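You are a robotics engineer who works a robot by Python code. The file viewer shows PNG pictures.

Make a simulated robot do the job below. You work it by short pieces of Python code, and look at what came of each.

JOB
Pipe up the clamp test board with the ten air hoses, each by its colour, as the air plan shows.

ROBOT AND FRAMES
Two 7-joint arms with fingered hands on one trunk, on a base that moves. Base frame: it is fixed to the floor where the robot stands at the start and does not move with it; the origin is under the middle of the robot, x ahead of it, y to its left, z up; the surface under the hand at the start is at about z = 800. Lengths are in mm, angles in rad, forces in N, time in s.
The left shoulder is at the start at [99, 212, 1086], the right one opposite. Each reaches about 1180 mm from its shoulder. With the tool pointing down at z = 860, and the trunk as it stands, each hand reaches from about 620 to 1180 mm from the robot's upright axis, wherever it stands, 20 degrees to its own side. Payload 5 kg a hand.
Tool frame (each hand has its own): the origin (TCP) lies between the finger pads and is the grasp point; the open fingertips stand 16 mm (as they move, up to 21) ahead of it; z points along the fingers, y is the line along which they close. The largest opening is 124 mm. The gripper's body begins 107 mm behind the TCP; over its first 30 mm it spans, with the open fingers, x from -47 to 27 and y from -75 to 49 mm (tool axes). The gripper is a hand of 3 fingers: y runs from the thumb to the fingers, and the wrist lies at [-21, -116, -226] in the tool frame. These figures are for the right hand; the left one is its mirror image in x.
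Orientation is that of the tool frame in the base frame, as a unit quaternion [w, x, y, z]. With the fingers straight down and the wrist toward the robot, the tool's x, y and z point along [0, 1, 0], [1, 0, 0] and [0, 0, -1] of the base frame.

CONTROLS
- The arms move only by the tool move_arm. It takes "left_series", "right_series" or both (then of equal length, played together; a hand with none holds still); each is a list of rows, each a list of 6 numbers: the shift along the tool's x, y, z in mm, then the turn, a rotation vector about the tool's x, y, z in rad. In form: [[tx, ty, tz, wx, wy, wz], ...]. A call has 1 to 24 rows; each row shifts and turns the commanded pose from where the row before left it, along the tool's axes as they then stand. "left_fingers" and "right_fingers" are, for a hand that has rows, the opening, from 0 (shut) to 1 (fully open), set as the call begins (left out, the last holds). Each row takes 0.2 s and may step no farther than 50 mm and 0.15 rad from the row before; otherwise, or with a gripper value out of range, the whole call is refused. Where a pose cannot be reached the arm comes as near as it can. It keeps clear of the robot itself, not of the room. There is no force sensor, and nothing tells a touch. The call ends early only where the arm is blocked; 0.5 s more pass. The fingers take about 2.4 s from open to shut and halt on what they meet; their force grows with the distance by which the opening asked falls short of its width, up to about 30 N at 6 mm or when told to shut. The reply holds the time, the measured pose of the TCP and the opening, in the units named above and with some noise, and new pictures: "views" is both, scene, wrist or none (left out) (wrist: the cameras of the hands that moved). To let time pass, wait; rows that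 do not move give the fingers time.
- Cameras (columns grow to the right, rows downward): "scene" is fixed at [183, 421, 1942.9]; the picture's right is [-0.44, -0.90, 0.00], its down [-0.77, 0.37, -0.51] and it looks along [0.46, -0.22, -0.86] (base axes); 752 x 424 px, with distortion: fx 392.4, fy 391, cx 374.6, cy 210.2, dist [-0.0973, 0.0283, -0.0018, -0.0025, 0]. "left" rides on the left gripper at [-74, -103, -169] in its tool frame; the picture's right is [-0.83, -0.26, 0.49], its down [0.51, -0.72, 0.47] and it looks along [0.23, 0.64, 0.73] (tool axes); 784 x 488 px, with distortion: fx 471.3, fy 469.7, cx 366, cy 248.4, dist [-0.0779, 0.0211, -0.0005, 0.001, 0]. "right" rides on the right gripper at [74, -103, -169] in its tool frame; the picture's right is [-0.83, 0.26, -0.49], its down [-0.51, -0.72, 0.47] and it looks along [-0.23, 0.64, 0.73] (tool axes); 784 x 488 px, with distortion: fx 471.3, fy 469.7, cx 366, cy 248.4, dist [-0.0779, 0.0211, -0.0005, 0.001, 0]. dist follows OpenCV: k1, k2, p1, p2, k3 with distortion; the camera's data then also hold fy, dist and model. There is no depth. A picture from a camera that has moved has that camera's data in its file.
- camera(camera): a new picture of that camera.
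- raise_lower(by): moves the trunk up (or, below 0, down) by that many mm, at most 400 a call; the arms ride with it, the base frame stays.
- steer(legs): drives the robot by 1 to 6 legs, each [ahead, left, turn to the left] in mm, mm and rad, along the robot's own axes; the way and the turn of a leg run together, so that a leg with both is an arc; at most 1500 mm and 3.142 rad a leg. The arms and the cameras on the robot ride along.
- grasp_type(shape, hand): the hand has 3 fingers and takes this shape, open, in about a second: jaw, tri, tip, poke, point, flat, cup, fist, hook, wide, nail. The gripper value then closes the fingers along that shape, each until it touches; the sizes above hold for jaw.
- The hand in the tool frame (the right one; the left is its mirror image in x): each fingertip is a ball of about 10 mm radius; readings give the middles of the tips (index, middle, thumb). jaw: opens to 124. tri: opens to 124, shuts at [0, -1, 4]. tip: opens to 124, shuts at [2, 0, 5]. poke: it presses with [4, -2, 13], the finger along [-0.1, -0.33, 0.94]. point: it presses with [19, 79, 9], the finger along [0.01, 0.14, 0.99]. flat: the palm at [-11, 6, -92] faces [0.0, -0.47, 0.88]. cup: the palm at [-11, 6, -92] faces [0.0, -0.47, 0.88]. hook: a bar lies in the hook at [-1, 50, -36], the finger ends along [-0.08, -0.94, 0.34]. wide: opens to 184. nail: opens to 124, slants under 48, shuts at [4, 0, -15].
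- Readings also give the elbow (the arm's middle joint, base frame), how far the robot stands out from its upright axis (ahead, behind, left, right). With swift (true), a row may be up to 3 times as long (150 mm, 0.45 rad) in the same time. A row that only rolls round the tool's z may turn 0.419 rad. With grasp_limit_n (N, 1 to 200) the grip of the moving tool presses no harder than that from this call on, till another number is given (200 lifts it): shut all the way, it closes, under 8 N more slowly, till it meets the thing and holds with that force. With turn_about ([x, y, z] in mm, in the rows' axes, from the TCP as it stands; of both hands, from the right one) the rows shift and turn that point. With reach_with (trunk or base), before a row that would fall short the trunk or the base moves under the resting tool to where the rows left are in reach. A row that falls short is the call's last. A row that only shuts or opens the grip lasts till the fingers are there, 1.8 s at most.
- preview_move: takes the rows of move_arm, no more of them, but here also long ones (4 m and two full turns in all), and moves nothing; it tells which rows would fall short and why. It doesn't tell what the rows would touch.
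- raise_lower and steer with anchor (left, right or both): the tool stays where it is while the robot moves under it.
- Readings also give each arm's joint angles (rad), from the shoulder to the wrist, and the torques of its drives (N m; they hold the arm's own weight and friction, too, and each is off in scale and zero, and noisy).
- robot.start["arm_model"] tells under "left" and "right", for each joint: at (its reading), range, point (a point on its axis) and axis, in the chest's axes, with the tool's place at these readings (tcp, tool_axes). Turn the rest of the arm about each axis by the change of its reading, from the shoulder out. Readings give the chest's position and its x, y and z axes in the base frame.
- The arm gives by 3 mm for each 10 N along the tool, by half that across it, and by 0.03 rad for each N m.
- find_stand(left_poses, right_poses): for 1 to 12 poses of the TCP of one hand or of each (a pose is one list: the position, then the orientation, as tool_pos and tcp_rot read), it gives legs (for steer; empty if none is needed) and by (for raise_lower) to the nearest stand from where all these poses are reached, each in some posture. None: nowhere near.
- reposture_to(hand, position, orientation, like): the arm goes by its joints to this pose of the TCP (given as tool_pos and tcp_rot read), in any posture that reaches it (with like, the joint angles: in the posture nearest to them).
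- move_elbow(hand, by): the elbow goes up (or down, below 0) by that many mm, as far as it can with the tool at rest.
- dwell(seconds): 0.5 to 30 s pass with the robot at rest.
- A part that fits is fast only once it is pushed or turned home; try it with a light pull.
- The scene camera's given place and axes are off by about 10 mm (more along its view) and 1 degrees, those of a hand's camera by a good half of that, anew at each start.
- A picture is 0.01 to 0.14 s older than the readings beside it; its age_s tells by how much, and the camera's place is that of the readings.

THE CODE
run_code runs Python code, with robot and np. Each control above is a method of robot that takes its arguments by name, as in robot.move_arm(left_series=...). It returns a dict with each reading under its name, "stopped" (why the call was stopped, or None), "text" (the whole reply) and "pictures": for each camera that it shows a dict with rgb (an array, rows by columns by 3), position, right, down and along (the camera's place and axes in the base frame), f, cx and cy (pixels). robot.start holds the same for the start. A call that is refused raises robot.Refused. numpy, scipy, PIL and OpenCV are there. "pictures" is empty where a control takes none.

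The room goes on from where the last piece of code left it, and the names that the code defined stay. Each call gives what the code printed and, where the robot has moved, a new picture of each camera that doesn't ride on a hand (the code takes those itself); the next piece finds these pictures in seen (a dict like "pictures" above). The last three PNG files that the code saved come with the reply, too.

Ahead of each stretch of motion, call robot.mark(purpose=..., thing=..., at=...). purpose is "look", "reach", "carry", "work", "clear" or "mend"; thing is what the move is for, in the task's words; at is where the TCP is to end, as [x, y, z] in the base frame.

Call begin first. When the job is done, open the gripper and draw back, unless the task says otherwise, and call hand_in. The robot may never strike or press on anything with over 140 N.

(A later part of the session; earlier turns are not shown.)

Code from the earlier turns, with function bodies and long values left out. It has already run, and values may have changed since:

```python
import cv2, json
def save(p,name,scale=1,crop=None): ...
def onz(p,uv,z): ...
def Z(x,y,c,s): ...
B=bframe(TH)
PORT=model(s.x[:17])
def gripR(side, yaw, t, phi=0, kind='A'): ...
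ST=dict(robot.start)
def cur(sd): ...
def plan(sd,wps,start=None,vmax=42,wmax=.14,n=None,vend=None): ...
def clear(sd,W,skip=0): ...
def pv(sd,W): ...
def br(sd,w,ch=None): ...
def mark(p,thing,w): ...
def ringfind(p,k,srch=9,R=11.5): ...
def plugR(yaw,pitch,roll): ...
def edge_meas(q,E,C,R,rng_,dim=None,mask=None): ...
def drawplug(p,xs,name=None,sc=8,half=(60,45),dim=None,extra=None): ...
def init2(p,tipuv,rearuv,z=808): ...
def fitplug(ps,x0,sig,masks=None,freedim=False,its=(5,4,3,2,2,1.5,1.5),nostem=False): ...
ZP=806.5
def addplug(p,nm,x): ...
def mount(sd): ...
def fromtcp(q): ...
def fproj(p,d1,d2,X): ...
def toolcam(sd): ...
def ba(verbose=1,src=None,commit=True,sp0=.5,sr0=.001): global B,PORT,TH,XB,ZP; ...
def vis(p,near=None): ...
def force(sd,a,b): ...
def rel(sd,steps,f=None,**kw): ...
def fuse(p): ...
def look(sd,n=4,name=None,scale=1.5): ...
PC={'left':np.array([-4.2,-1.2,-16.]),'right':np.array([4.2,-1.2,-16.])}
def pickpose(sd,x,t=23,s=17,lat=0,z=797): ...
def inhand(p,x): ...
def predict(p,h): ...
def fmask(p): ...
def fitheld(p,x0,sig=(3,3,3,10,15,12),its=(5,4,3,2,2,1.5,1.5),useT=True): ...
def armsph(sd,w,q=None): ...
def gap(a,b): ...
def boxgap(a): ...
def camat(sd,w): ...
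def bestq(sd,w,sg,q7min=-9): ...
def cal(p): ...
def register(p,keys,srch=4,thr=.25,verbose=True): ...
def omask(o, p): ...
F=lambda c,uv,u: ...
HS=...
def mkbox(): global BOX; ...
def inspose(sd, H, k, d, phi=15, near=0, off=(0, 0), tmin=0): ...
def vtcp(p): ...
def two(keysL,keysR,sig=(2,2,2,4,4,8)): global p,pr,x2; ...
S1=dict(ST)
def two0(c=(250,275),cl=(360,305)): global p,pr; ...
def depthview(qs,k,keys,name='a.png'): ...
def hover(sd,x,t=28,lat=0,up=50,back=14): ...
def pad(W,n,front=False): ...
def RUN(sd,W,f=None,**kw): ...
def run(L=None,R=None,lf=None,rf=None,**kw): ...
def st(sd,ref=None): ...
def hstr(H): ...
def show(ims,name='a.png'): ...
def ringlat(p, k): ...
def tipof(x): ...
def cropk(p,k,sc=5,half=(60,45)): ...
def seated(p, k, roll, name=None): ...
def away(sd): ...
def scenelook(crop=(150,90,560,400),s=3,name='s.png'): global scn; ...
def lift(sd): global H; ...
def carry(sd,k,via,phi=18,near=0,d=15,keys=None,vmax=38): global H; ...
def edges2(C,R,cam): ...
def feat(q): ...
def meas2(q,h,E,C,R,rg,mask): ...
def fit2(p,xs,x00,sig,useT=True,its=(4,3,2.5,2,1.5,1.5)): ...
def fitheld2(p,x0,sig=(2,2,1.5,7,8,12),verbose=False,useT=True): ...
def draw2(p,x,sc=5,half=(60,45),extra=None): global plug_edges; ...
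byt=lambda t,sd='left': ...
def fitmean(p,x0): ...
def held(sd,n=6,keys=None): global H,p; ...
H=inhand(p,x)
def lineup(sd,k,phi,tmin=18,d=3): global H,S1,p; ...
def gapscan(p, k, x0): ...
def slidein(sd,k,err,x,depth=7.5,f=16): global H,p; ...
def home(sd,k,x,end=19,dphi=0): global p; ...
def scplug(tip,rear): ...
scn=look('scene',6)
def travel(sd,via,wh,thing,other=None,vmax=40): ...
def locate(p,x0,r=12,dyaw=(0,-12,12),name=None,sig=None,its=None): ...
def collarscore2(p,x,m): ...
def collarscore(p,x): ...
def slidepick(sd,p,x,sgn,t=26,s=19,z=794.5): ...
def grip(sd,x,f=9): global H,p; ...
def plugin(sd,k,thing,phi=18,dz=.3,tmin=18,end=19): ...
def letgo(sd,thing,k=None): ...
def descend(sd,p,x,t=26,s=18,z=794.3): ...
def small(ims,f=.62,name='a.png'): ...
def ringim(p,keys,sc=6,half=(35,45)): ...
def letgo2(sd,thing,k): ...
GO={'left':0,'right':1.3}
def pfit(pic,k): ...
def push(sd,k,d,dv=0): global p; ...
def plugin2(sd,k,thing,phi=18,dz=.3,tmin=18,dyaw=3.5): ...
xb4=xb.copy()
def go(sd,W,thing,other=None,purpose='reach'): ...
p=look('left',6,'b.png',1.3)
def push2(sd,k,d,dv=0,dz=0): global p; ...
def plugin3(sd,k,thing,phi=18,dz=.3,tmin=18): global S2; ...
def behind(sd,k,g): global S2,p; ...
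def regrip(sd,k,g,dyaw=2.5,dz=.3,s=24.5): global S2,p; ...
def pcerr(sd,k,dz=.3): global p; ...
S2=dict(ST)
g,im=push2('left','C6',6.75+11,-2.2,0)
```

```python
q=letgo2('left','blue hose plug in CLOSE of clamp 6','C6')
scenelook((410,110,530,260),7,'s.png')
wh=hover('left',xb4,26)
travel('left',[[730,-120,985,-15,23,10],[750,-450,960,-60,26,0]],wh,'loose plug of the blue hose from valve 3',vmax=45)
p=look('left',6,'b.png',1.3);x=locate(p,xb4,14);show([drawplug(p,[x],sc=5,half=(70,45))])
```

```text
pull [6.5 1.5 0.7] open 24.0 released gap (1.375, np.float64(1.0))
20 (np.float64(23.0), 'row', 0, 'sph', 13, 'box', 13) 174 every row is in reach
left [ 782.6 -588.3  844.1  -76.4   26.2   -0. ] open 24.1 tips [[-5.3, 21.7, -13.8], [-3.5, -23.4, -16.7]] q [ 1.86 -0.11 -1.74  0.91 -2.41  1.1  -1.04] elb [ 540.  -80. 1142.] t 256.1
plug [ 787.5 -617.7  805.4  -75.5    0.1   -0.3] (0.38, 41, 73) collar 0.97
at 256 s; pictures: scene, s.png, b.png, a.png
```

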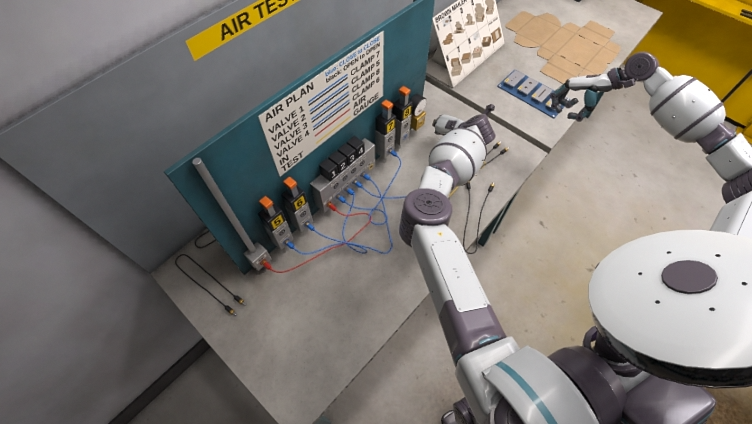

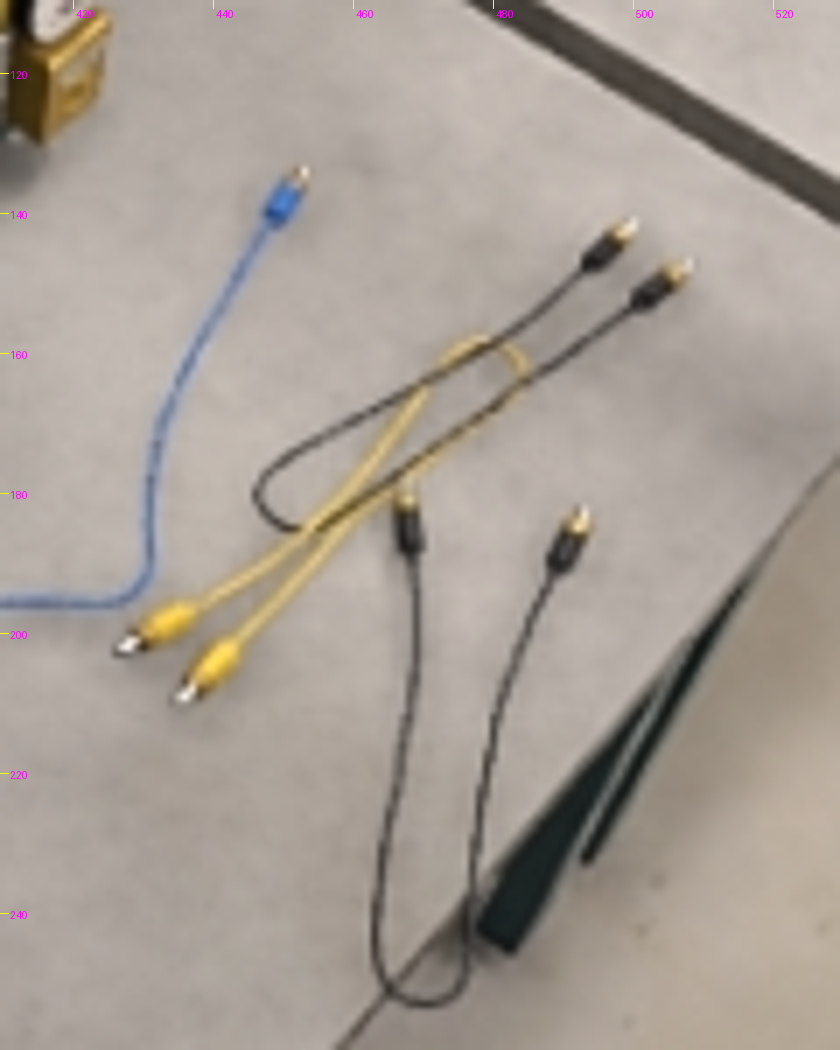

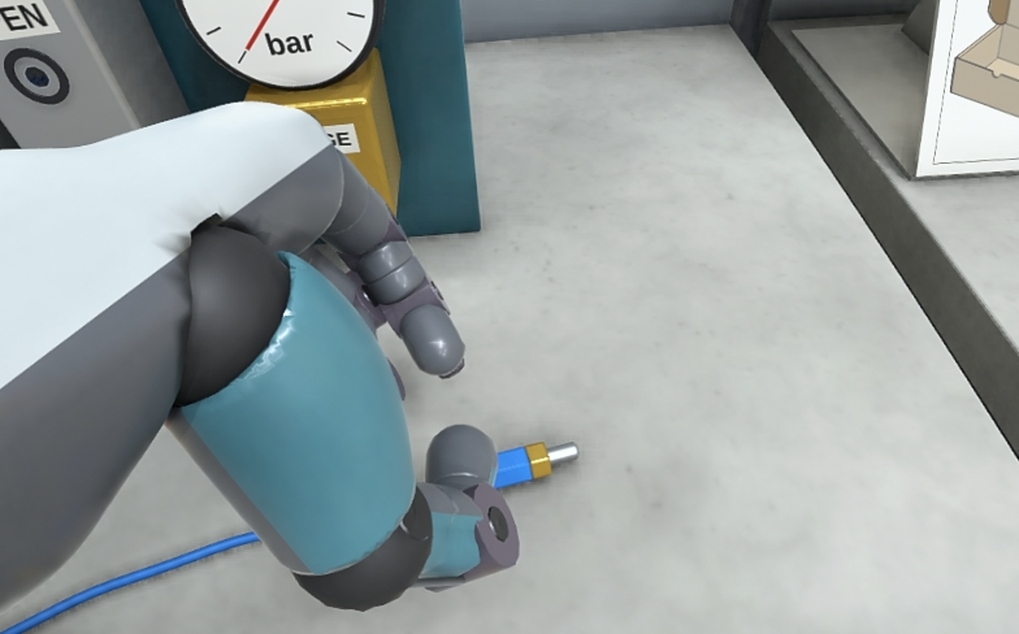

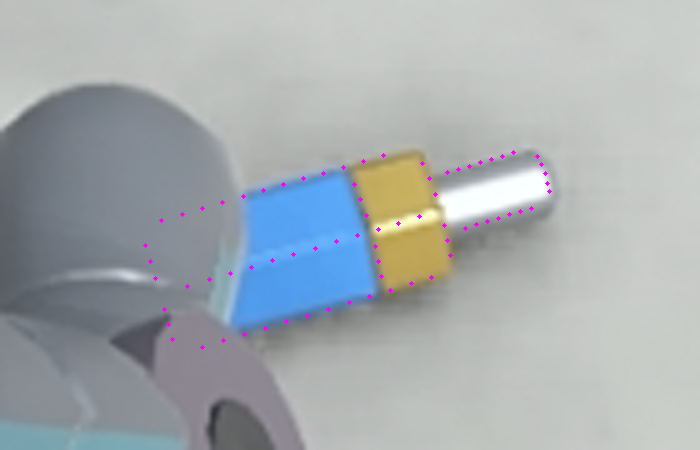

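```python
for k in('C8','GAUGE','O7','O8'):
    w=inspose('left',H,k,-14,20,tmin=18);print(k,clear('left',[w],2)[::2],br('left',w))
w=inspose('left',H,'C8',-14,20,tmin=18);assert bestq('left',w,1)[1]>.1
mark('reach','loose plug of the blue hose from valve 3',pickpose('left',x,26,s=18,z=794.3))
descend('left',p,x);i1=grip('left',x)
mark('carry','blue hose from valve 3 to CLOSE of clamp 8',inspose('left',H,'C8',15,20,tmin=18))
i2=lift('left');show([i1,i2])
```

```text
C8 (np.float64(10.1), 0, 6, 14)  | 0.16 [ 1.9 -0.2 -1.5  0.4  1.  -1.6  2.7] ez 1115..1205 | 0.16 [ 1.9 -0.2 -1.5  0.4 -2.1  1.6 -0.4] ez 1115..1205
GAUGE (np.float64(5.6), 0, 2, 6)  | none | none
O7 (np.float64(10.3), 0, 3, 14)  | 0.17 [ 1.8  0.1 -1.3  0.9  0.8 -1.8  2.8] ez 1019..1347 | 0.46 [ 2.1  0.1 -1.9  0.9 -1.7  1.5 -0.2] ez 1019..1347
O8 (np.float64(10.1), 0, 6, 14)  | 0.21 [ 2.  -0.2 -1.6  0.5  1.2 -1.6  2.8] ez 1121..1257 | 0.21 [ 2.  -0.2 -1.6  0.5 -2.   1.6 -0.4] ez 1121..1257
left [ 783.  -603.9  794.8  -75.5   25.8   -0.2] open 24.2 tips [[-5.3, 21.7, -13.8], [-3.5, -23.4, -16.7]] q [ 1.78 -0.2  -1.71  0.74 -2.48  1.04 -1.08] elb [ 513. -113. 1107.] t 257.3 F [-0.1  1.6  5.3]
left [ 782.7 -603.8  794.6  -75.5   25.8   -0.3] open 7.8 tips [[-5.6, 12.0, -14.0], [-2.7, -16.8, -16.6]] q [ 1.78 -0.2  -1.71  0.74 -2.48  1.05 -1.07] elb [ 513. -113. 1107.] t 259.4
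gripped [ 784.  -618.4  805.5  -79.7   -0.1    6. ] (0.32, 39, 73) H [-18.4  -2.9  -3.1] t 25.8 yaw -4.2
left [ 784.9 -604.2  818.6  -75.5   25.8   -0.3] open 5.7 tips [[-6.3, 10.4, -13.9], [-2.7, -16.8, -16.6]] q [ 1.81 -0.18 -1.7   0.79 -2.47  1.08 -1.08] elb [ 522. -105. 1118.] t 260.5
held [ 783.9 -619.8  830.6  -79.9    5.6    3.6] z/pitch 831.1/6.5, 830.1/4.6 sc 0.86 d [13.9 16. ] H [-19.1  -3.7  -3.4] t 20.1 yaw -4.3
at 260 s; pictures: scene, a.png
```

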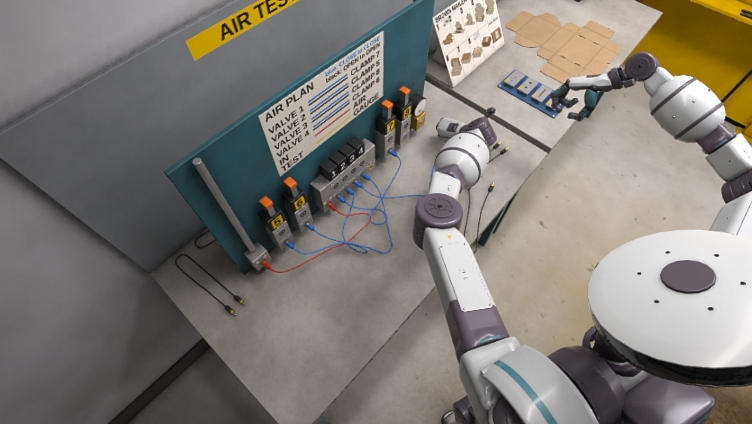

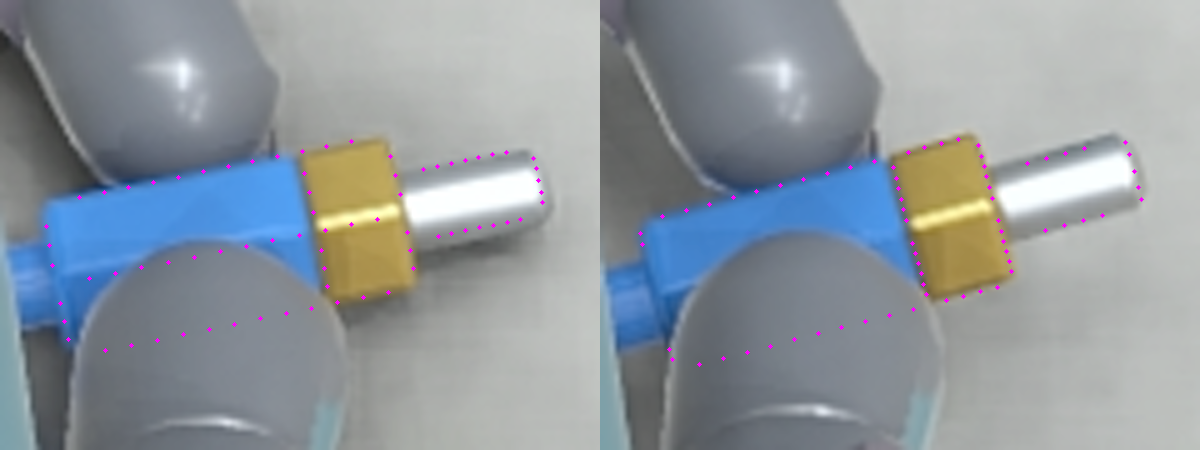

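```python
for ph in(20,22,24):
    w=inspose('left',H,'C8',-14,ph,tmin=18);print(ph,clear('left',[w],2)[::2],br('left',w))
x,im=carry('left','C8',[[780,-590,885,-62,25,3],[765,-510,925,-25,22,14],[775,-452,905,0,19,20]],phi=22,near=0,vmax=34)
save(p,'b.png',1.3);show([im])
```

```text
20 (np.float64(7.6), 0, 3, 17)  | none | none
22 (np.float64(2.1), 0, 13, 19)  | 0.14 [ 1.9 -0.3 -1.6  0.3  1.2 -1.6  2.8] ez 1124..1196 | 0.14 [ 1.9 -0.3 -1.6  0.3 -2.   1.6 -0.3] ez 1124..1196
24 (np.float64(-4.9), 0, 13, 19)  | 0.19 [ 1.8 -0.2 -1.2  0.4  0.8 -1.6  2.8] ez 1100..1218 | 0.20 [ 1.9 -0.2 -1.6  0.4 -2.   1.6 -0.3] ez 1100..1218
14 (np.float64(21.2), 'row', 11, 'sph', 13, 'box', 19) 160 every row is in reach
left [ 839.5 -441.6  864.3    4.7   18.4   22. ] open 4.1 tips [[-6.3, 10.4, -13.9], [-4.3, -15.8, -16.2]] q [ 1.88 -0.14 -1.55  0.63 -2.04  1.64 -0.17] elb [ 536.  -95. 1155.] t 263.7
held [ 856.3 -438.6  873.2    5.5    3.3  -30.2] z/pitch 873.4/4.7, 872.9/1.9 sc 0.88 d [14.3 16.5] H [-19.1  -2.1  -3.1] t 15.1 yaw -0.5
tip [ 868.4 -437.4  873.9] port [ 883.5 -441.3  874.3]
at 264 s; pictures: scene, b.png, a.png
```

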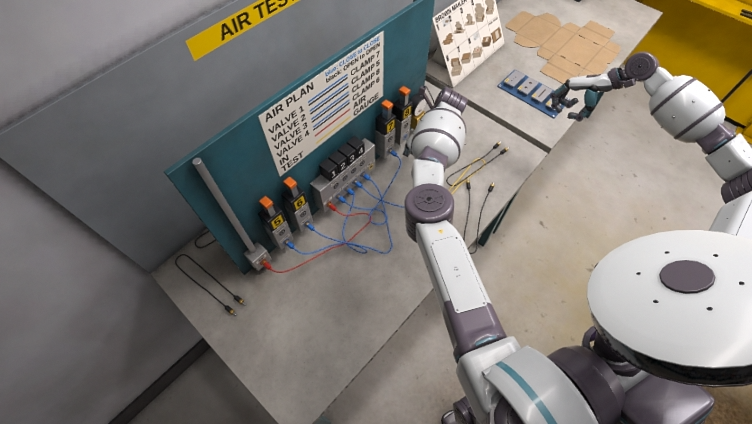

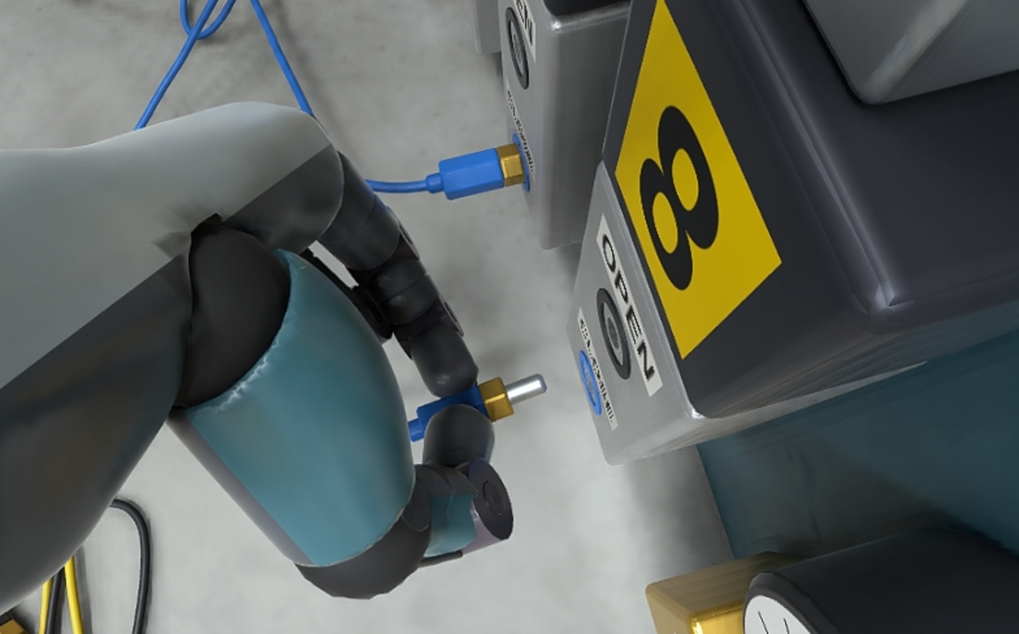

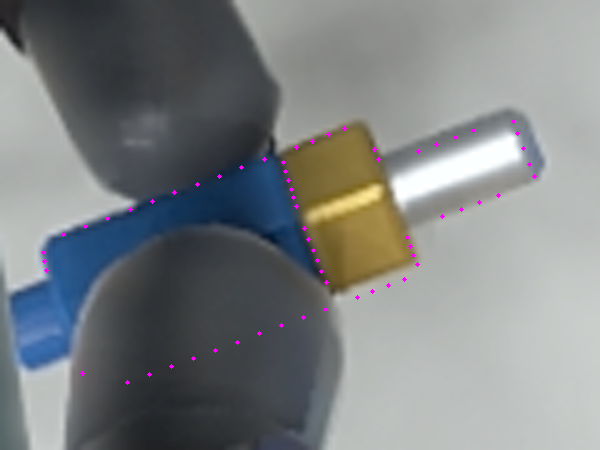

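```python
def regrip(sd,k,g,dyaw=2.5,dz=.3,s=24.5,tt=18.5):
    global p,S2
    sg=1 if sd=='left' else -1
    pp,RR=vtcp(p);pc=B.T@(pp+RR@PC[sd]);P5=B.T@PORT[k];F=force(sd,S2,ST)[0];back=np.clip(-F[0]*.27,0,8);pc[0]+=back
    o=B.T@ringlat(p,k)[0];o=o if np.linalg.norm(o)<3.5 else 0*o
    w=vis(p,0);w2=w.copy();w2[3]=sg*dyaw;w2[4]=max(w[4],tt)
    tgt=np.r_[P5[0]-g-s,P5[1]+o[1]-1.2*sg,P5[2]+dz];d=np.r_[tgt-pc-B.T@(gripR(sd,*w2[3:])-gripR(sd,*w[3:]))@PC[sd],(w2-w)[3:]];print('shift',d.round(1))
    b=np.r_[back+.5,0,0,0,0,0]
    rel(sd,[-b,(d+b)*[.5,.4,.4,.4,.4,.4],(d+b)*[.5,.6,.6,.6,.6,.6]],.13,grasp_limit_n=200)
    p=look(sd,4);pp,RR=vtcp(p);e=tgt-B.T@(pp+RR@PC[sd]);print('before closing',e.round(1));e[0]=0 if abs(e[0])<2.5 else e[0];e[1:]*=np.abs(e[1:])>.9
    if np.abs(e).max()>2.2: rel(sd,[e]);e=0*e
    S2=dict(ST);rel(sd,[e]+[[0,0,0]]*(2 if e.any() else 0),.025);st(sd,S2);p=look(sd,6);g=gapscan(p,k,P5);xx=pfit(p,k)
    pp,RR=vtcp(p);e=P5+o+[0,0,dz]-B.T@(pp+RR@PC[sd]);print('pc to axis',e.round(1))
    return g,cropk(p,k),xx,e
def plugin4(sd,k,thing,phi=18,dz=.3,tmin=18,tt=18.5,dyaw=2.5):
    global S2
    mark('work',thing,inspose(sd,H,k,-8,phi,tmin=tmin))
    err,i0,x=lineup(sd,k,phi,tmin);err[2]+=dz;err[0]+=GO[sd]
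    if np.abs(err[1:]).max()>3: show([i0]);raise RuntimeError('line-up doubtful')
    x,i1=slidein(sd,k,err,x,7.5);g=(B.T@PORT[k])[0]-x[0]
    if g+GO[sd]>8.5: show([i0,i1]);raise RuntimeError('not entered')
    S2=dict(S1);g,i2,xx,e=regrip(sd,k,g,dyaw,.3 if sd=='left' else 1.3,tt=tt)
    if g[0]+GO[sd]>9.5 or g[1]<.4 or ST[sd+'_opening']<6.5 or abs(xx[3])>7.5 or abs(e[2])>2.2: show([i0,i1,i2]);raise RuntimeError('regrip doubtful')
    g,i3=push2(sd,k,g[0]+(11 if sd=='left' else 10),np.clip(xx[3]*(.38 if sd=='left' else .2),-2.3,2.3),np.clip(e[2]*.5,-1,1))
    show([cv2.resize(i,None,fx=.65,fy=.65,interpolation=cv2.INTER_AREA) for i in [i0,i1,i2,i3]])
wt=np.r_[873,-446,858,2.5,24,22.];print(clear('left',[wt-[7,0,0,0,0,0]],2),br('left',wt))
plugin4('left','C8','blue hose plug into CLOSE of clamp 8',phi=21.5,tt=24)
```

```text
(np.float64(14.3), 'row', 0, 'sph', 3, 'box', 17)  | 0.16 [ 1.8 -0.2 -1.1  0.5  0.6 -1.6  2.8] ez 1089..1209 | 0.18 [ 1.9 -0.2 -1.5  0.5 -2.1  1.6 -0.2] ez 1089..1209
clear (np.float64(7.5), 'row', 0, 'sph', 13, 'box', 19)
left [ 851.2 -443.2  864.     0.7   17.4   21.7] open 4.4 tips [[-6.3, 10.4, -13.9], [-4.3, -15.8, -16.2]] q [ 1.89 -0.15 -1.55  0.57 -2.04  1.61 -0.29] elb [ 537.  -99. 1155.] t 264.5
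ring [-0.  -0.2 -0. ] 0.23 21.5 tip [ 880.  -441.1  873.2] pred [ 879.9 -441.6  873.3] to go [ 3.5 -0.4  1.1] 0.77
left [ 859.6 -444.2  866.1    0.8   17.3   21.7] open 4.0 tips [[-6.3, 10.4, -13.9], [-3.4, -15.2, -16.7]] q [ 1.89 -0.18 -1.55  0.5  -2.04  1.59 -0.33] elb [ 527. -109. 1161.] t 265.8 F [-3.3 -0.8 -1.8]
gap 7.0 1.0 slip -0.7
shift [-5.5 -3.5 -6.8  1.7  6.6  0. ]
before closing [ 0.7 -1.7  0.8]
left [ 855.1 -447.8  859.     2.2   24.3   22. ] open 10.1 tips [[-6.4, 12.8, -14.9], [-2.7, -15.4, -18.1]] q [ 1.88 -0.17 -1.6   0.59 -2.1   1.58 -0.15] elb [ 530. -105. 1151.] t 268.1 F [-0.2  1.6 -1.4]
gap 7.75 plug [ 874.8 -441.   873.9    3.9   -3.1  -19.8] (0.29, 37, 73) tips [[854.3, -429.8, 869.2], [850.6, -455.6, 881.0]]
pc to axis [31.5  0.7  0.7]
left [ 866.9 -448.3  861.9    2.2   24.5   22. ] open 8.8 tips [[-6.4, 12.8, -14.9], [-0.2, -13.4, -18.8]] q [ 1.88 -0.21 -1.6   0.48 -2.09  1.55 -0.21] elb [ 519. -119. 1152.] t 269.7 F [-15.8   3.5  -2.6]
home gap (2.0, np.float64(1.0))
at 270 s; pictures: scene, a.png
```

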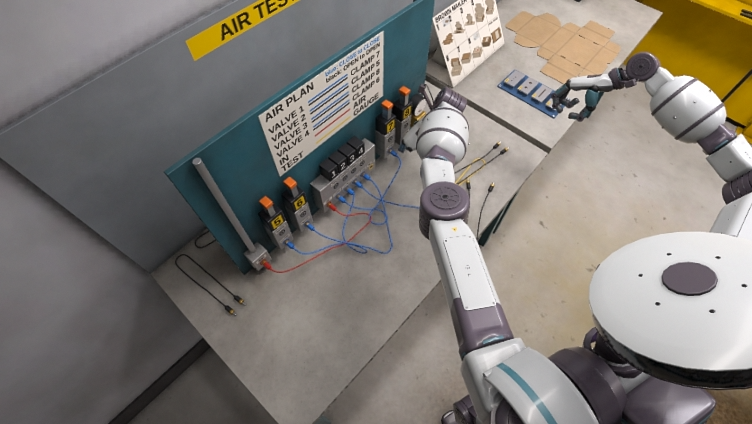

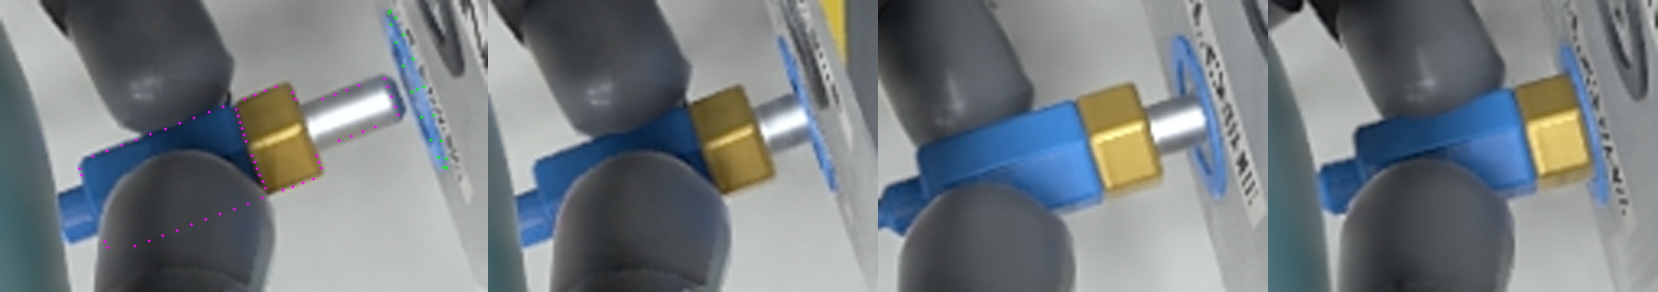

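```python
print(gapscan(p,'C7',B.T@PORT['C7']),gapscan(p,'C8',B.T@PORT['C8']));xx=pfit(p,'C8');xx=pfit(p,'C7')
show([cropk(p,'C8',9,(45,35)),cropk(p,'C7',9,(45,35))])
```

```text
(1.75, np.float64(1.0)) (2.0, np.float64(1.0))
gap 2.0 plug [ 882.2 -441.5  873.7    1.1    3.    26.3] (0.31, 40, 85) tips [[865.4, -430.0, 872.1], [859.1, -454.2, 882.8]]
gap 1.75 plug [ 881.8 -356.5  873.8   -1.4    0.3  -23.5] (0.25, 37, 94) tips [[865.4, -430.0, 872.1], [859.1, -454.2, 882.8]]
at 270 s; pictures: a.png
```

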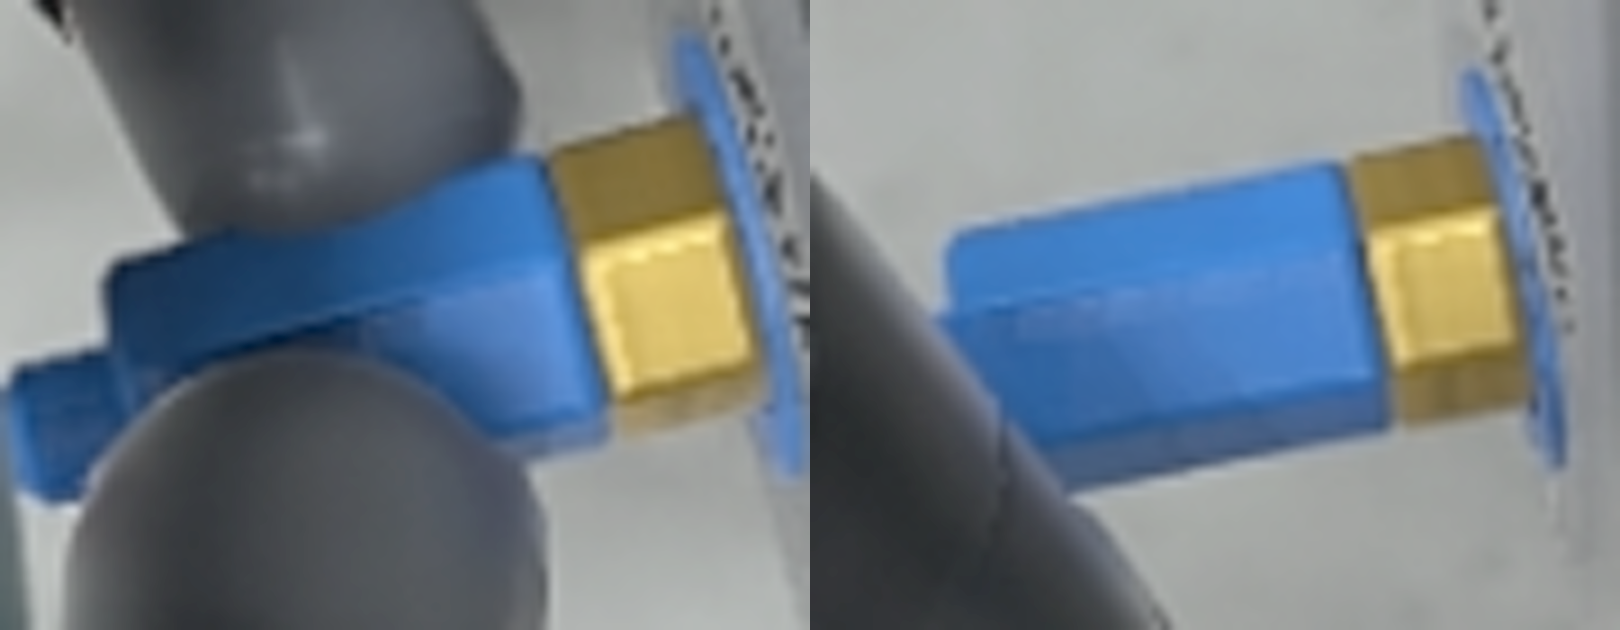

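```python
q=letgo2('left','blue hose plug in CLOSE of clamp 8','C8');print(gapscan(q,'C7',B.T@PORT['C7']))
assert ST['left_opening']>18
w,wa=away('left');Wl=plan('left',[wa,[720,-300,985,15,24,12],[660,120,1010,70,26,0],[700,380,980,125,26,0]],start=w,vmax=47,wmax=.148)
Wr=plan('right',[[570,-560,1000,80,26,0]],vmax=30)
go('right',Wr,'plug of the yellow hose',other=Wl)
scenelook((390,130,520,260),8,'s.png')
```

```text
pull [-2.8  2.6  0.2] open 25.4 released gap (1.125, np.float64(1.0))
(1.0, np.float64(1.0))
24 (np.float64(-4.4), 'row', 19, 'sph', 12, 'box', 5) 266 every row is in reach
Traceback (most recent call last):
  File "code144", line 5, in <module>
    go('right',Wr,'plug of the yellow hose',other=Wl)
    ~~^^^^^^^^^^^^^^^^^^^^^^^^^^^^^^^^^^^^^^^^^^^^^^^
  File "code132", line 9, in go
    if not t.startswith('every') or c[0]<5 or g<20: raise RuntimeError('path')
                                                    ^^^^^^^^^^^^^^^^^^^^^^^^^^
RuntimeError: path
at 272 s; pictures: scene
```

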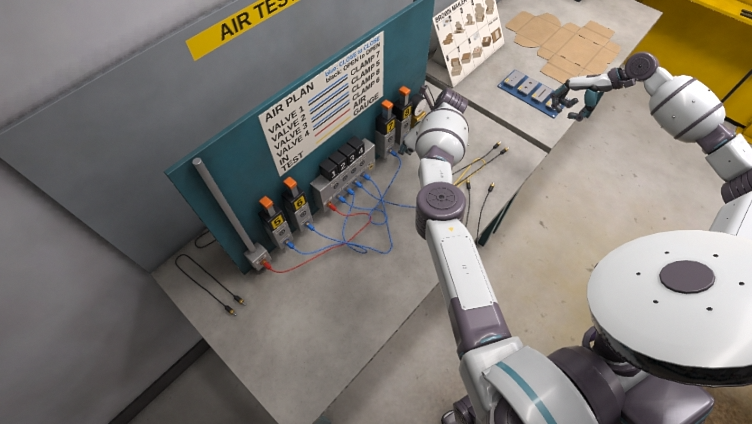

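```python
w,wa=away('left');Wl=plan('left',[wa,[700,-300,985,10,24,12],[610,120,1000,50,26,0],[640,390,970,110,26,0]],start=w,vmax=47,wmax=.148)
print(clear('left',Wl[4:]))
go('right',Wr,'plug of the yellow hose',other=Wl)
scenelook((390,130,520,260),8,'s.png')
```

```text
(np.float64(64.7), 'row', 17, 'sph', 12, 'box', 5)
24 (np.float64(24.5), 'row', 0, 'sph', 3, 'box', 17) 266 every row is in reach
left [ 638.8  392.8  969.4 -250.    26.2    0.4] open 24.9 tips [[-5.3, 22.0, -13.1], [-3.1, -23.1, -17.6]] q [ 2.52  1.37 -2.26  1.7  -1.14  2.01  1.21] elb [ 428.  559. 1265.] t 277.9
right [ 571.4 -561.3  997.9   80.1   25.9    0.2] open 21.8 tips [[5.0, 20.5, -14.3], [3.4, -21.5, -17.2]] q [ 1.51  1.21 -0.98  1.81  1.57 -0.94  0.44] elb [  -2. -697. 1146.] t 277.9
at 278 s; pictures: scene, s.png
```

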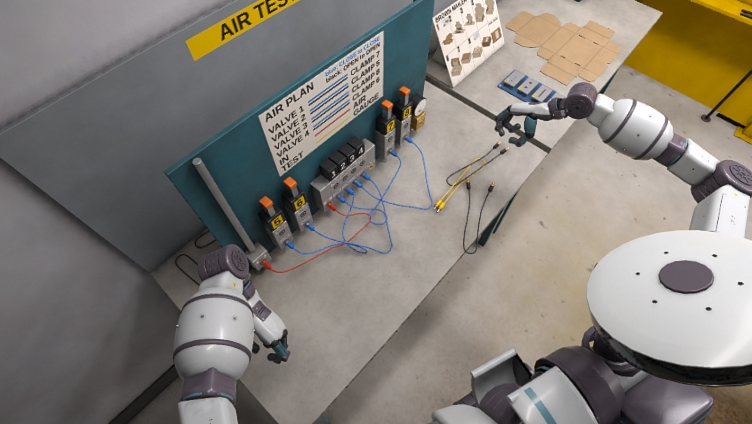

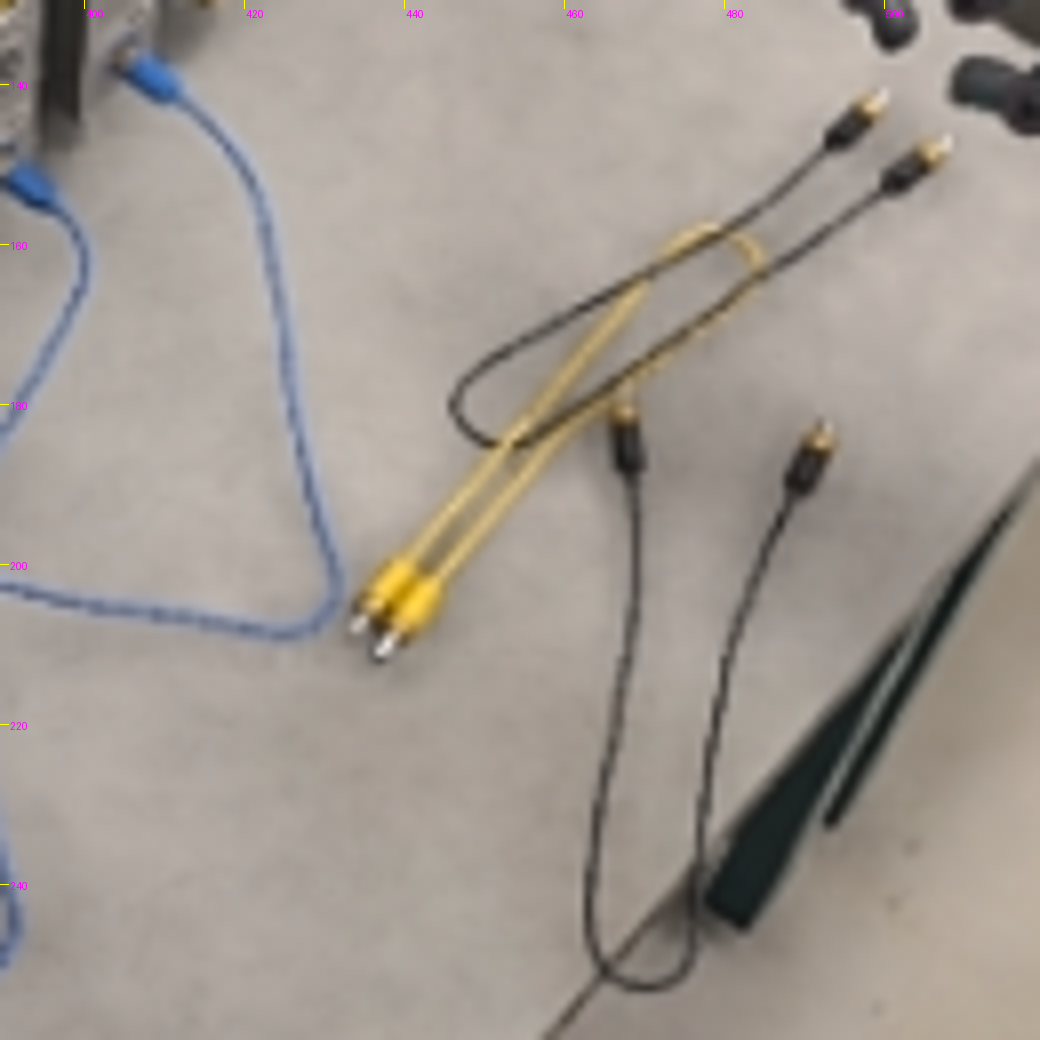

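```python
YEL=True
c=(390,130);yu=scplug(Z(352,632,c,8),Z(410,562,c,8));yl=scplug(Z(378,657,c,8),Z(435,583,c,8));print(yu.round(1),yl.round(1))
y0=yl.copy();y0[3]=(yu[3]+yl[3])/2
wh=hover('right',y0,26,lat=12,up=52,back=32);print(wh.round(),br('right',wh))
W=plan('right',[wh+[0,-15,35,0,0,0],wh],vmax=36);c_=clear('right',W,2);print(c_,pv('right',W).split('\n')[0])
mark('reach','plugs of the yellow hose',wh);RUN('right',W,.2);st('right')
p=look('right',6,'b.png',1.6)
```

```text
[ 639.  -321.8  805.4   93.9    0.     0. ] [ 623.5 -320.   805.4   95.4    0.     0. ]
[ 617. -366.  846.   95.   26.    0.]  | 0.68 [ 1.9  1.  -1.8  1.8  1.5 -0.5  0.5] ez 937..1334 | 0.42 [ 2.1  0.9 -2.1  1.8 -1.6  0.3 -2.6] ez 937..1311
(np.float64(57.9), 'row', 9, 'sph', 5, 'box', 0) every row is in reach
right [ 616.6 -366.5  849.2   94.4   26.     0.1] open 24.1 tips [[4.7, 21.6, -13.7], [3.5, -23.7, -17.0]] q [ 1.39  0.92 -1.12  1.84  1.32 -0.82  0.47] elb [  99. -655. 1052.] t 280.8
at 281 s; pictures: scene, b.png
```

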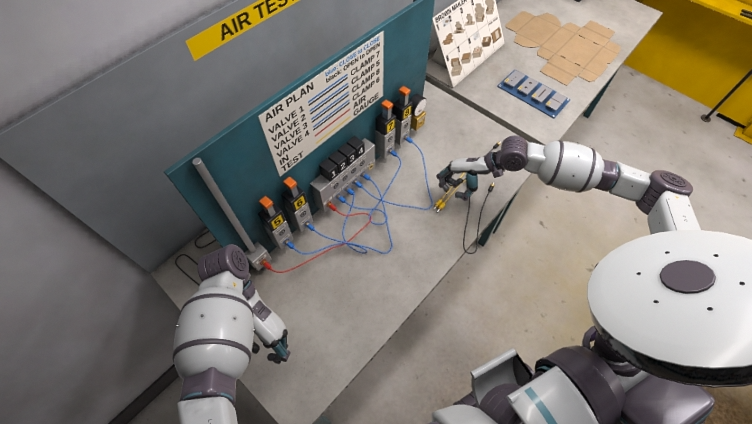

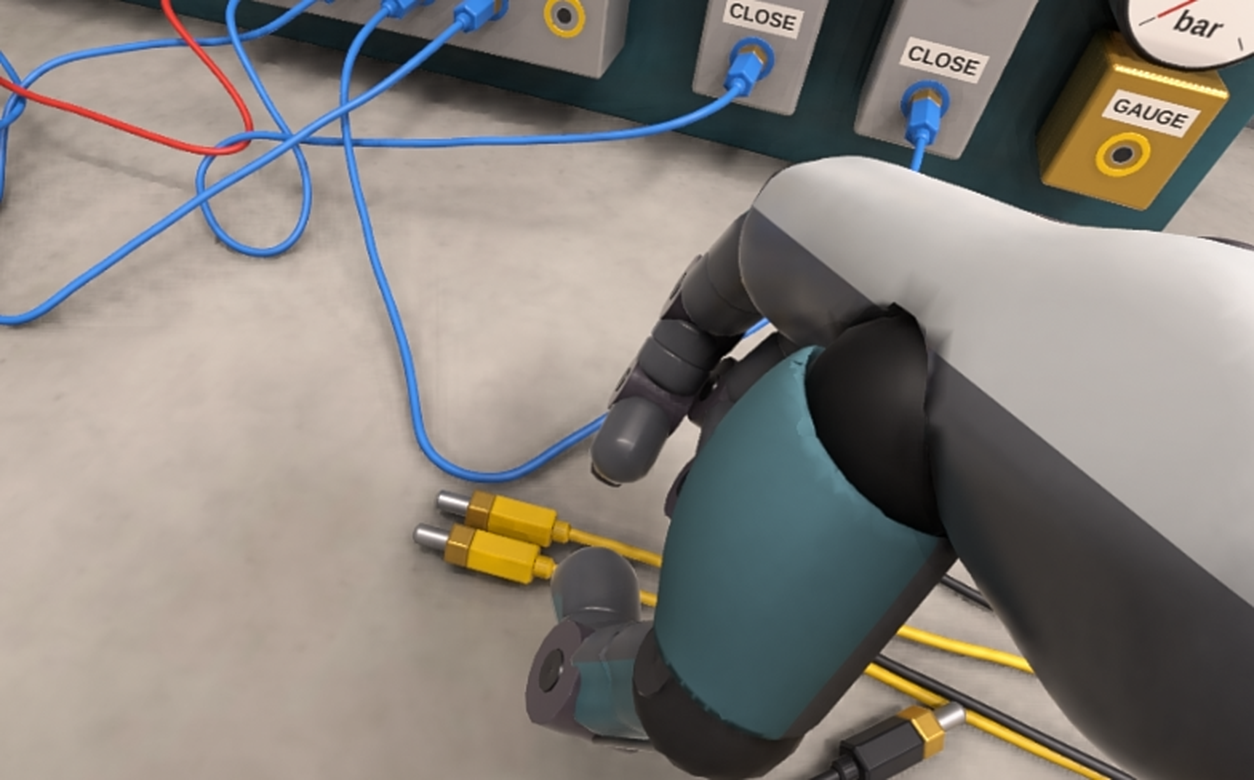

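```python
def px(x,y,s=1.6): return (x/s-.2,y/s-.2)
def onb(p,uv,z=802.3): return (B.T@onz(cal(p),uv,z)).round(1)
yu,q1=fitplug([p],init2(p,px(437,501),px(555,529),ZP),[3,3,.01,8,.3,1],masks=[fmask(p)],its=(3,2,1.5,1.5));yl,q2=fitplug([p],init2(p,px(414,534),px(537,566),ZP),[3,3,.01,8,.3,1],masks=[fmask(p)],its=(3,2,1.5,1.5))
print(yu.round(1),q1,yl.round(1),q2)
print('blue',[onb(p,px(*u)).tolist() for u in[(418,430),(450,468),(485,477),(520,470),(560,448),(603,420),(755,328)]])
print('upper hose',[onb(p,px(*u)).tolist() for u in[(580,537),(620,549),(655,560)]],'lower',onb(p,px(650,599)))
print('k1',init2(p,px(963,712),px(845,765),ZP).round(1),onb(p,px(815,778)))
for k in('TEST','GAUGE'): print(k,ringfind(p,k,6))
show([drawplug(p,[yu,yl],sc=6,half=(80,60))])
```

```text
[ 637.7 -318.2  805.4   95.8    0.1    0.5] (0.31, 56, 73) [ 622.9 -317.3  805.4   95.1    0.    -0.5] (0.24, 59, 73)
blue [[664.3, -283.0, 802.3], [652.9, -302.1, 802.3], [654.1, -315.7, 802.3], [662.0, -326.4, 802.3], [677.4, -336.7, 802.3], [697.0, -347.7, 802.3], [775.6, -395.4, 802.3]]
upper hose [[643.3, -356.8, 802.3], [644.0, -371.4, 802.3], [644.3, -384.2, 802.3]] lower [ 629.5 -386.6  802.3]
k1 [ 616.8 -480.3  805.4  -50.4    0.     0. ] [ 591.3 -448.9  802.3]
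TEST (array([352.431,  10.053]), np.float64(0.3290165662765503), array([-1.138, -0.3  ]))
GAUGE (array([701.433,  96.386]), np.float64(0.019510453566908836), array([-0.191, -0.344]))
at 281 s; pictures: a.png
```

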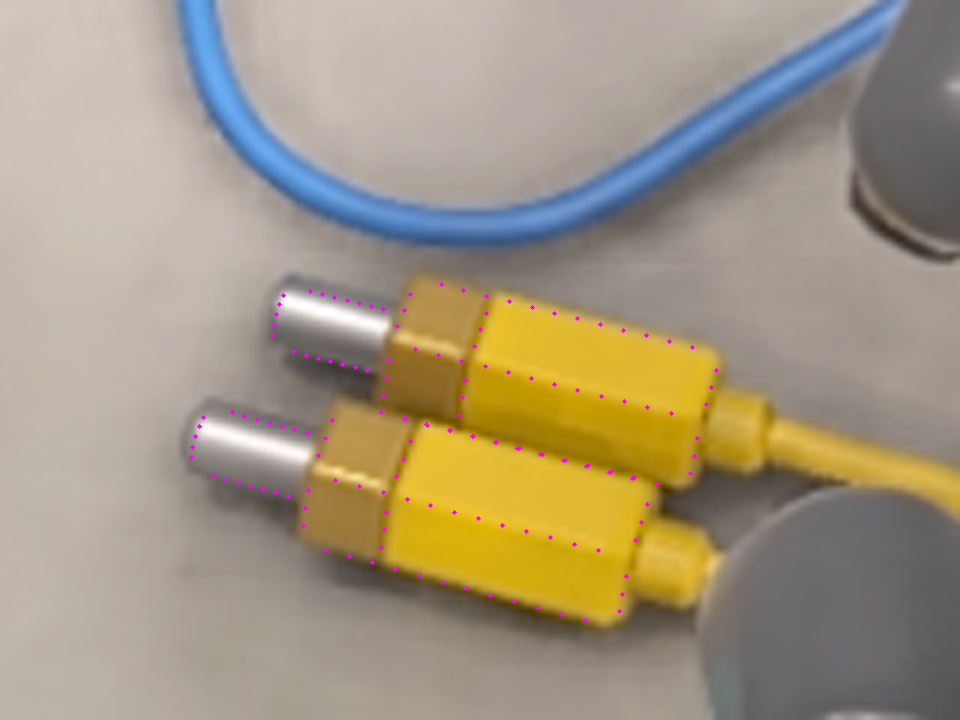

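```python
print('k1 left leg',[(B.T@onz(cal(scn),Z(*u,c,8),802.3)).round()[:2].tolist() for u in[(632,490),(636,560),(628,660),(607,770),(590,880)]])
T=np.array(ST['right_fingertips'])
def byindex(u,v,z,yaw=95,t=26,ph=10): return np.r_[np.array([u,v,z])-B.T@gripR('right',yaw,t,ph)@T[0],yaw,t,ph]
wp=pickpose('right',yu,26,s=18,z=795);print('index centre height at bench contact',(wp[:3]+B.T@gripR('right',*wp[3:])@T[0]).round(1),(wp[:3]+B.T@gripR('right',*wp[3:])@T[2]).round(1))
w=byindex(636,-369,809.5);print(w.round(1),(w[:3]+B.T@gripR('right',*w[3:])@T[2]).round(1),HS[:8])
```

```text
k1 left leg [[592.0, -451.0], [569.0, -422.0], [542.0, -378.0], [517.0, -328.0], [492.0, -281.0]]
index centre height at bench contact [ 662.1 -332.4  809.4] [ 617.2 -339.5  811.8]
[ 612.2 -369.3  799.1   95.    26.    10. ] [ 592.2 -375.4  819.8] [[  5.  14. -15.  10.]
 [  3. -17. -16.  11.]
 [  5.  36. -24.  11.]
 [  3. -45. -29.  13.]
 [  5.  55. -50.  13.]
 [-16.  35. -35.  13.]
 [ 10.  45. -75.  18.]
 [-16.  45. -75.  18.]]
at 281 s; pictures: none, as the robot has not moved
```

```python
S0=dict(ST);w0=vis(p,95)
mark('work','plugs of the yellow hose',byindex(586,-335,810.5))
W=plan('right',[byindex(636,-370,828),byindex(636,-369,811.3)],start=w0,vend=5)
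W=np.vstack([W]+[byindex(*a) for a in[(632,-369,810.8),(624,-368,810.5),(614,-364,810.5),(604,-357,810.5),(595,-347,810.5),(589,-339,810.5),(586,-335,810.5)]])
RUN('right',W);st('right',S0);p=look('right',6,'b.png',1.6)
```

```text
right [ 563.7 -336.3  799.6   94.8   25.7    9.4] open 25.3 tips [[3.2, 24.2, -15.4], [3.5, -23.7, -17.0]] q [ 1.36  0.92 -1.17  1.89  1.28 -0.91  0.56] elb [  92. -652. 1045.] t 283.0 F [ 3.4 -1.7  3.8]
at 283 s; pictures: scene, b.png
```

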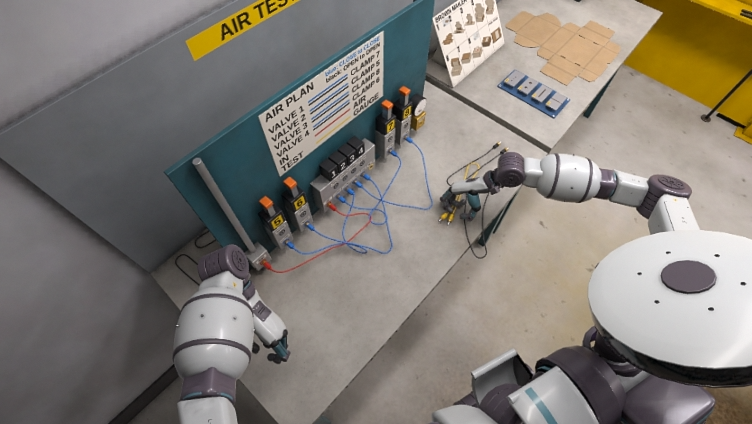

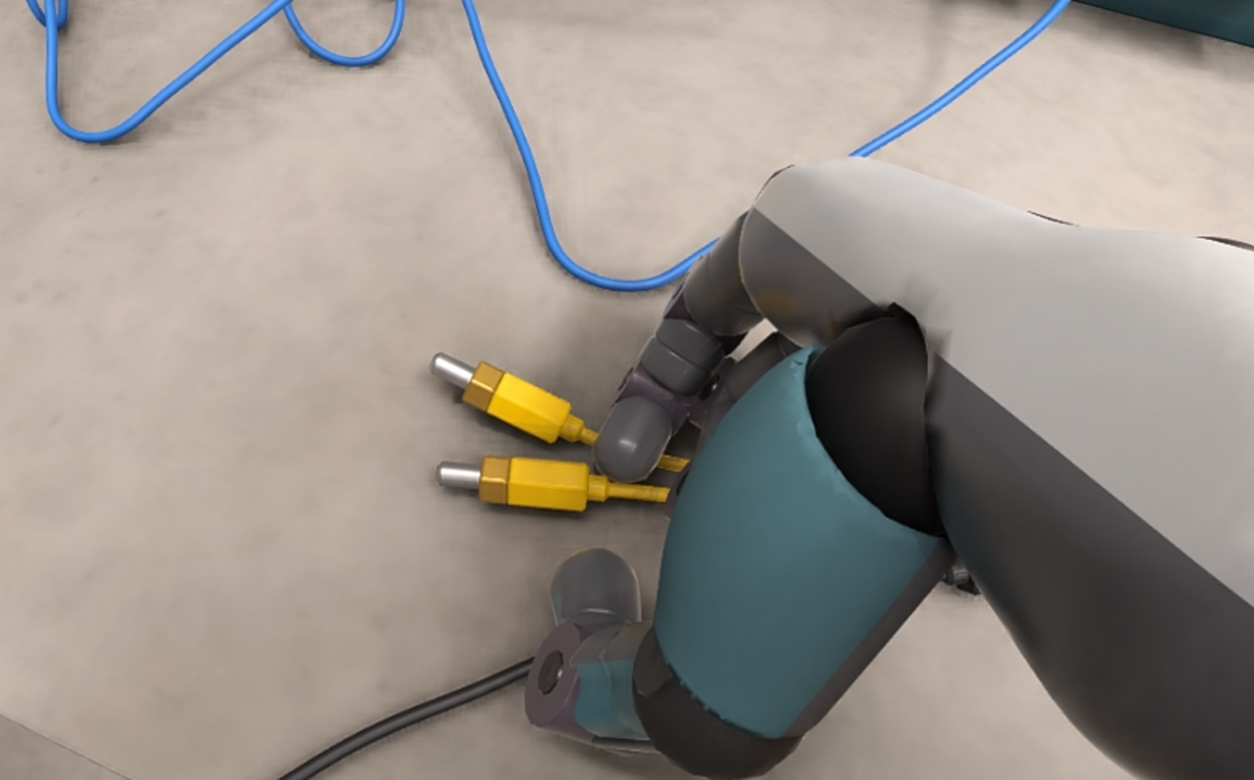

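```python
yu,q1=fitplug([p],init2(p,px(433,362),px(563,424),ZP),[3,3,.01,8,.3,1],masks=[fmask(p)],its=(3,2,1.5,1.5));yl,q2=fitplug([p],init2(p,px(437,474),px(588,488),ZP),[3,3,.01,8,.3,1],masks=[fmask(p)],its=(3,2,1.5,1.5))
print(yu.round(1),q1,yl.round(1),q2);pp,RR=vtcp(p);print((B.T@(pp[:,None]+RR@np.array(ST['right_fingertips']).T)).T.round(1))
print('upper hose',[onb(p,px(*u)).tolist() for u in[(593,437),(672,463)]],'lower',[onb(p,px(*u)).tolist() for u in[(615,490),(665,495)]],'k1',[onb(p,px(*u)).tolist() for u in[(530,663),(400,718),(290,776)]],'edge',[onb(p,px(*u),800).tolist() for u in[(2,716),(128,778)]])
scenelook((410,130,530,280),7,'s.png')
```

```text
[ 596.4 -287.3  805.4   83.2    0.1   -1. ] (0.38, 51, 73) [ 568.1 -301.7  805.4  105.8   -0.    -0.5] (0.3, 58, 73)
[[ 590.6 -338.5  810.5]
 [ 570.9 -373.1  845.9]
 [ 543.8 -342.9  819.8]]
upper hose [[593.6, -325.5, 802.3], [593.9, -350.1, 802.3]] lower [[579.6, -337.2, 802.3], [583.3, -351.2, 802.3]] k1 [[525.9, -332.7, 802.3], [502.1, -308.0, 802.3], [480.7, -289.6, 802.3]] edge [[465.3, -214.4, 800.0], [465.6, -252.7, 800.0]]
at 283 s; pictures: s.png
```

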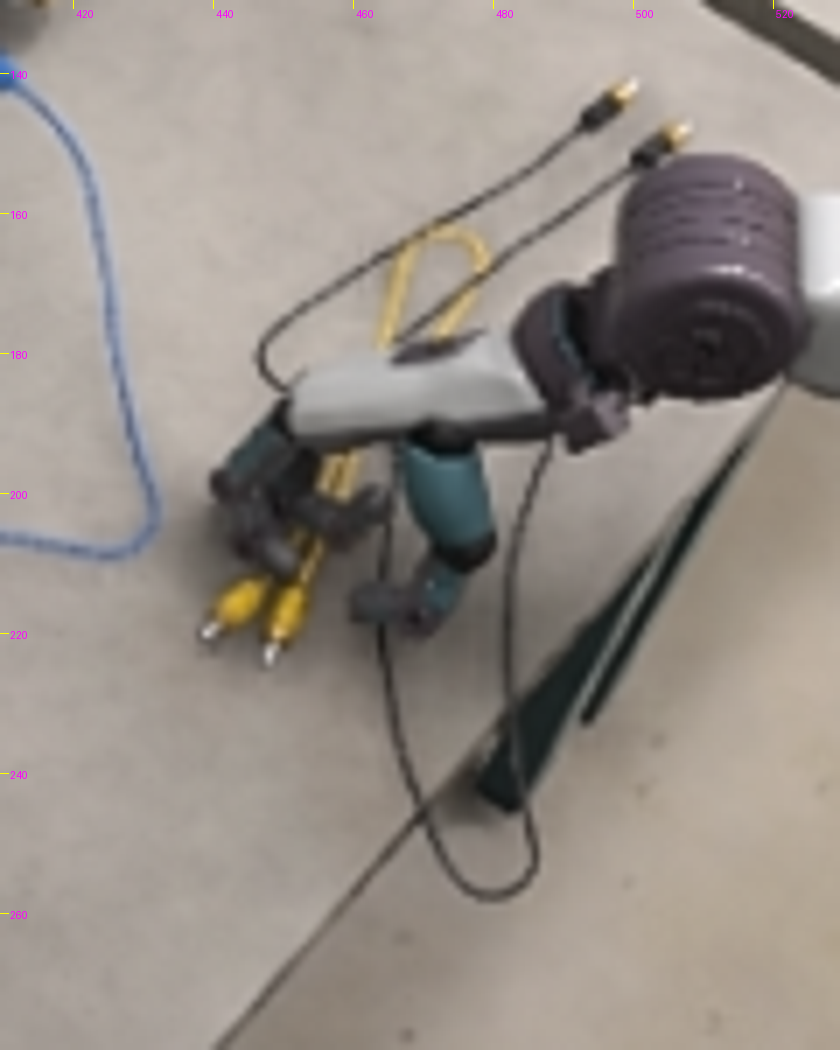

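```python
mark('mend','plugs of the yellow hose',cur('right')+[36,-28,0,0,0,0])
rel('right',[[3,-1,0],[7,-5,-.3],[9,-7,0],[8,-7,0],[6,-5,0],[3,-3,0]]);st('right',S0);p=look('right',6,'b.png',1.6)
```

```text
right [ 598.5 -363.3  800.7   95.2   26.1    9.4] open 25.0 tips [[3.7, 22.9, -14.0], [3.5, -23.7, -17.0]] q [ 1.4   0.88 -1.17  1.77  1.37 -0.92  0.46] elb [ 114. -650. 1041.] t 284.6 F [-0.7  0.1  5.3]
at 285 s; pictures: scene, b.png
```

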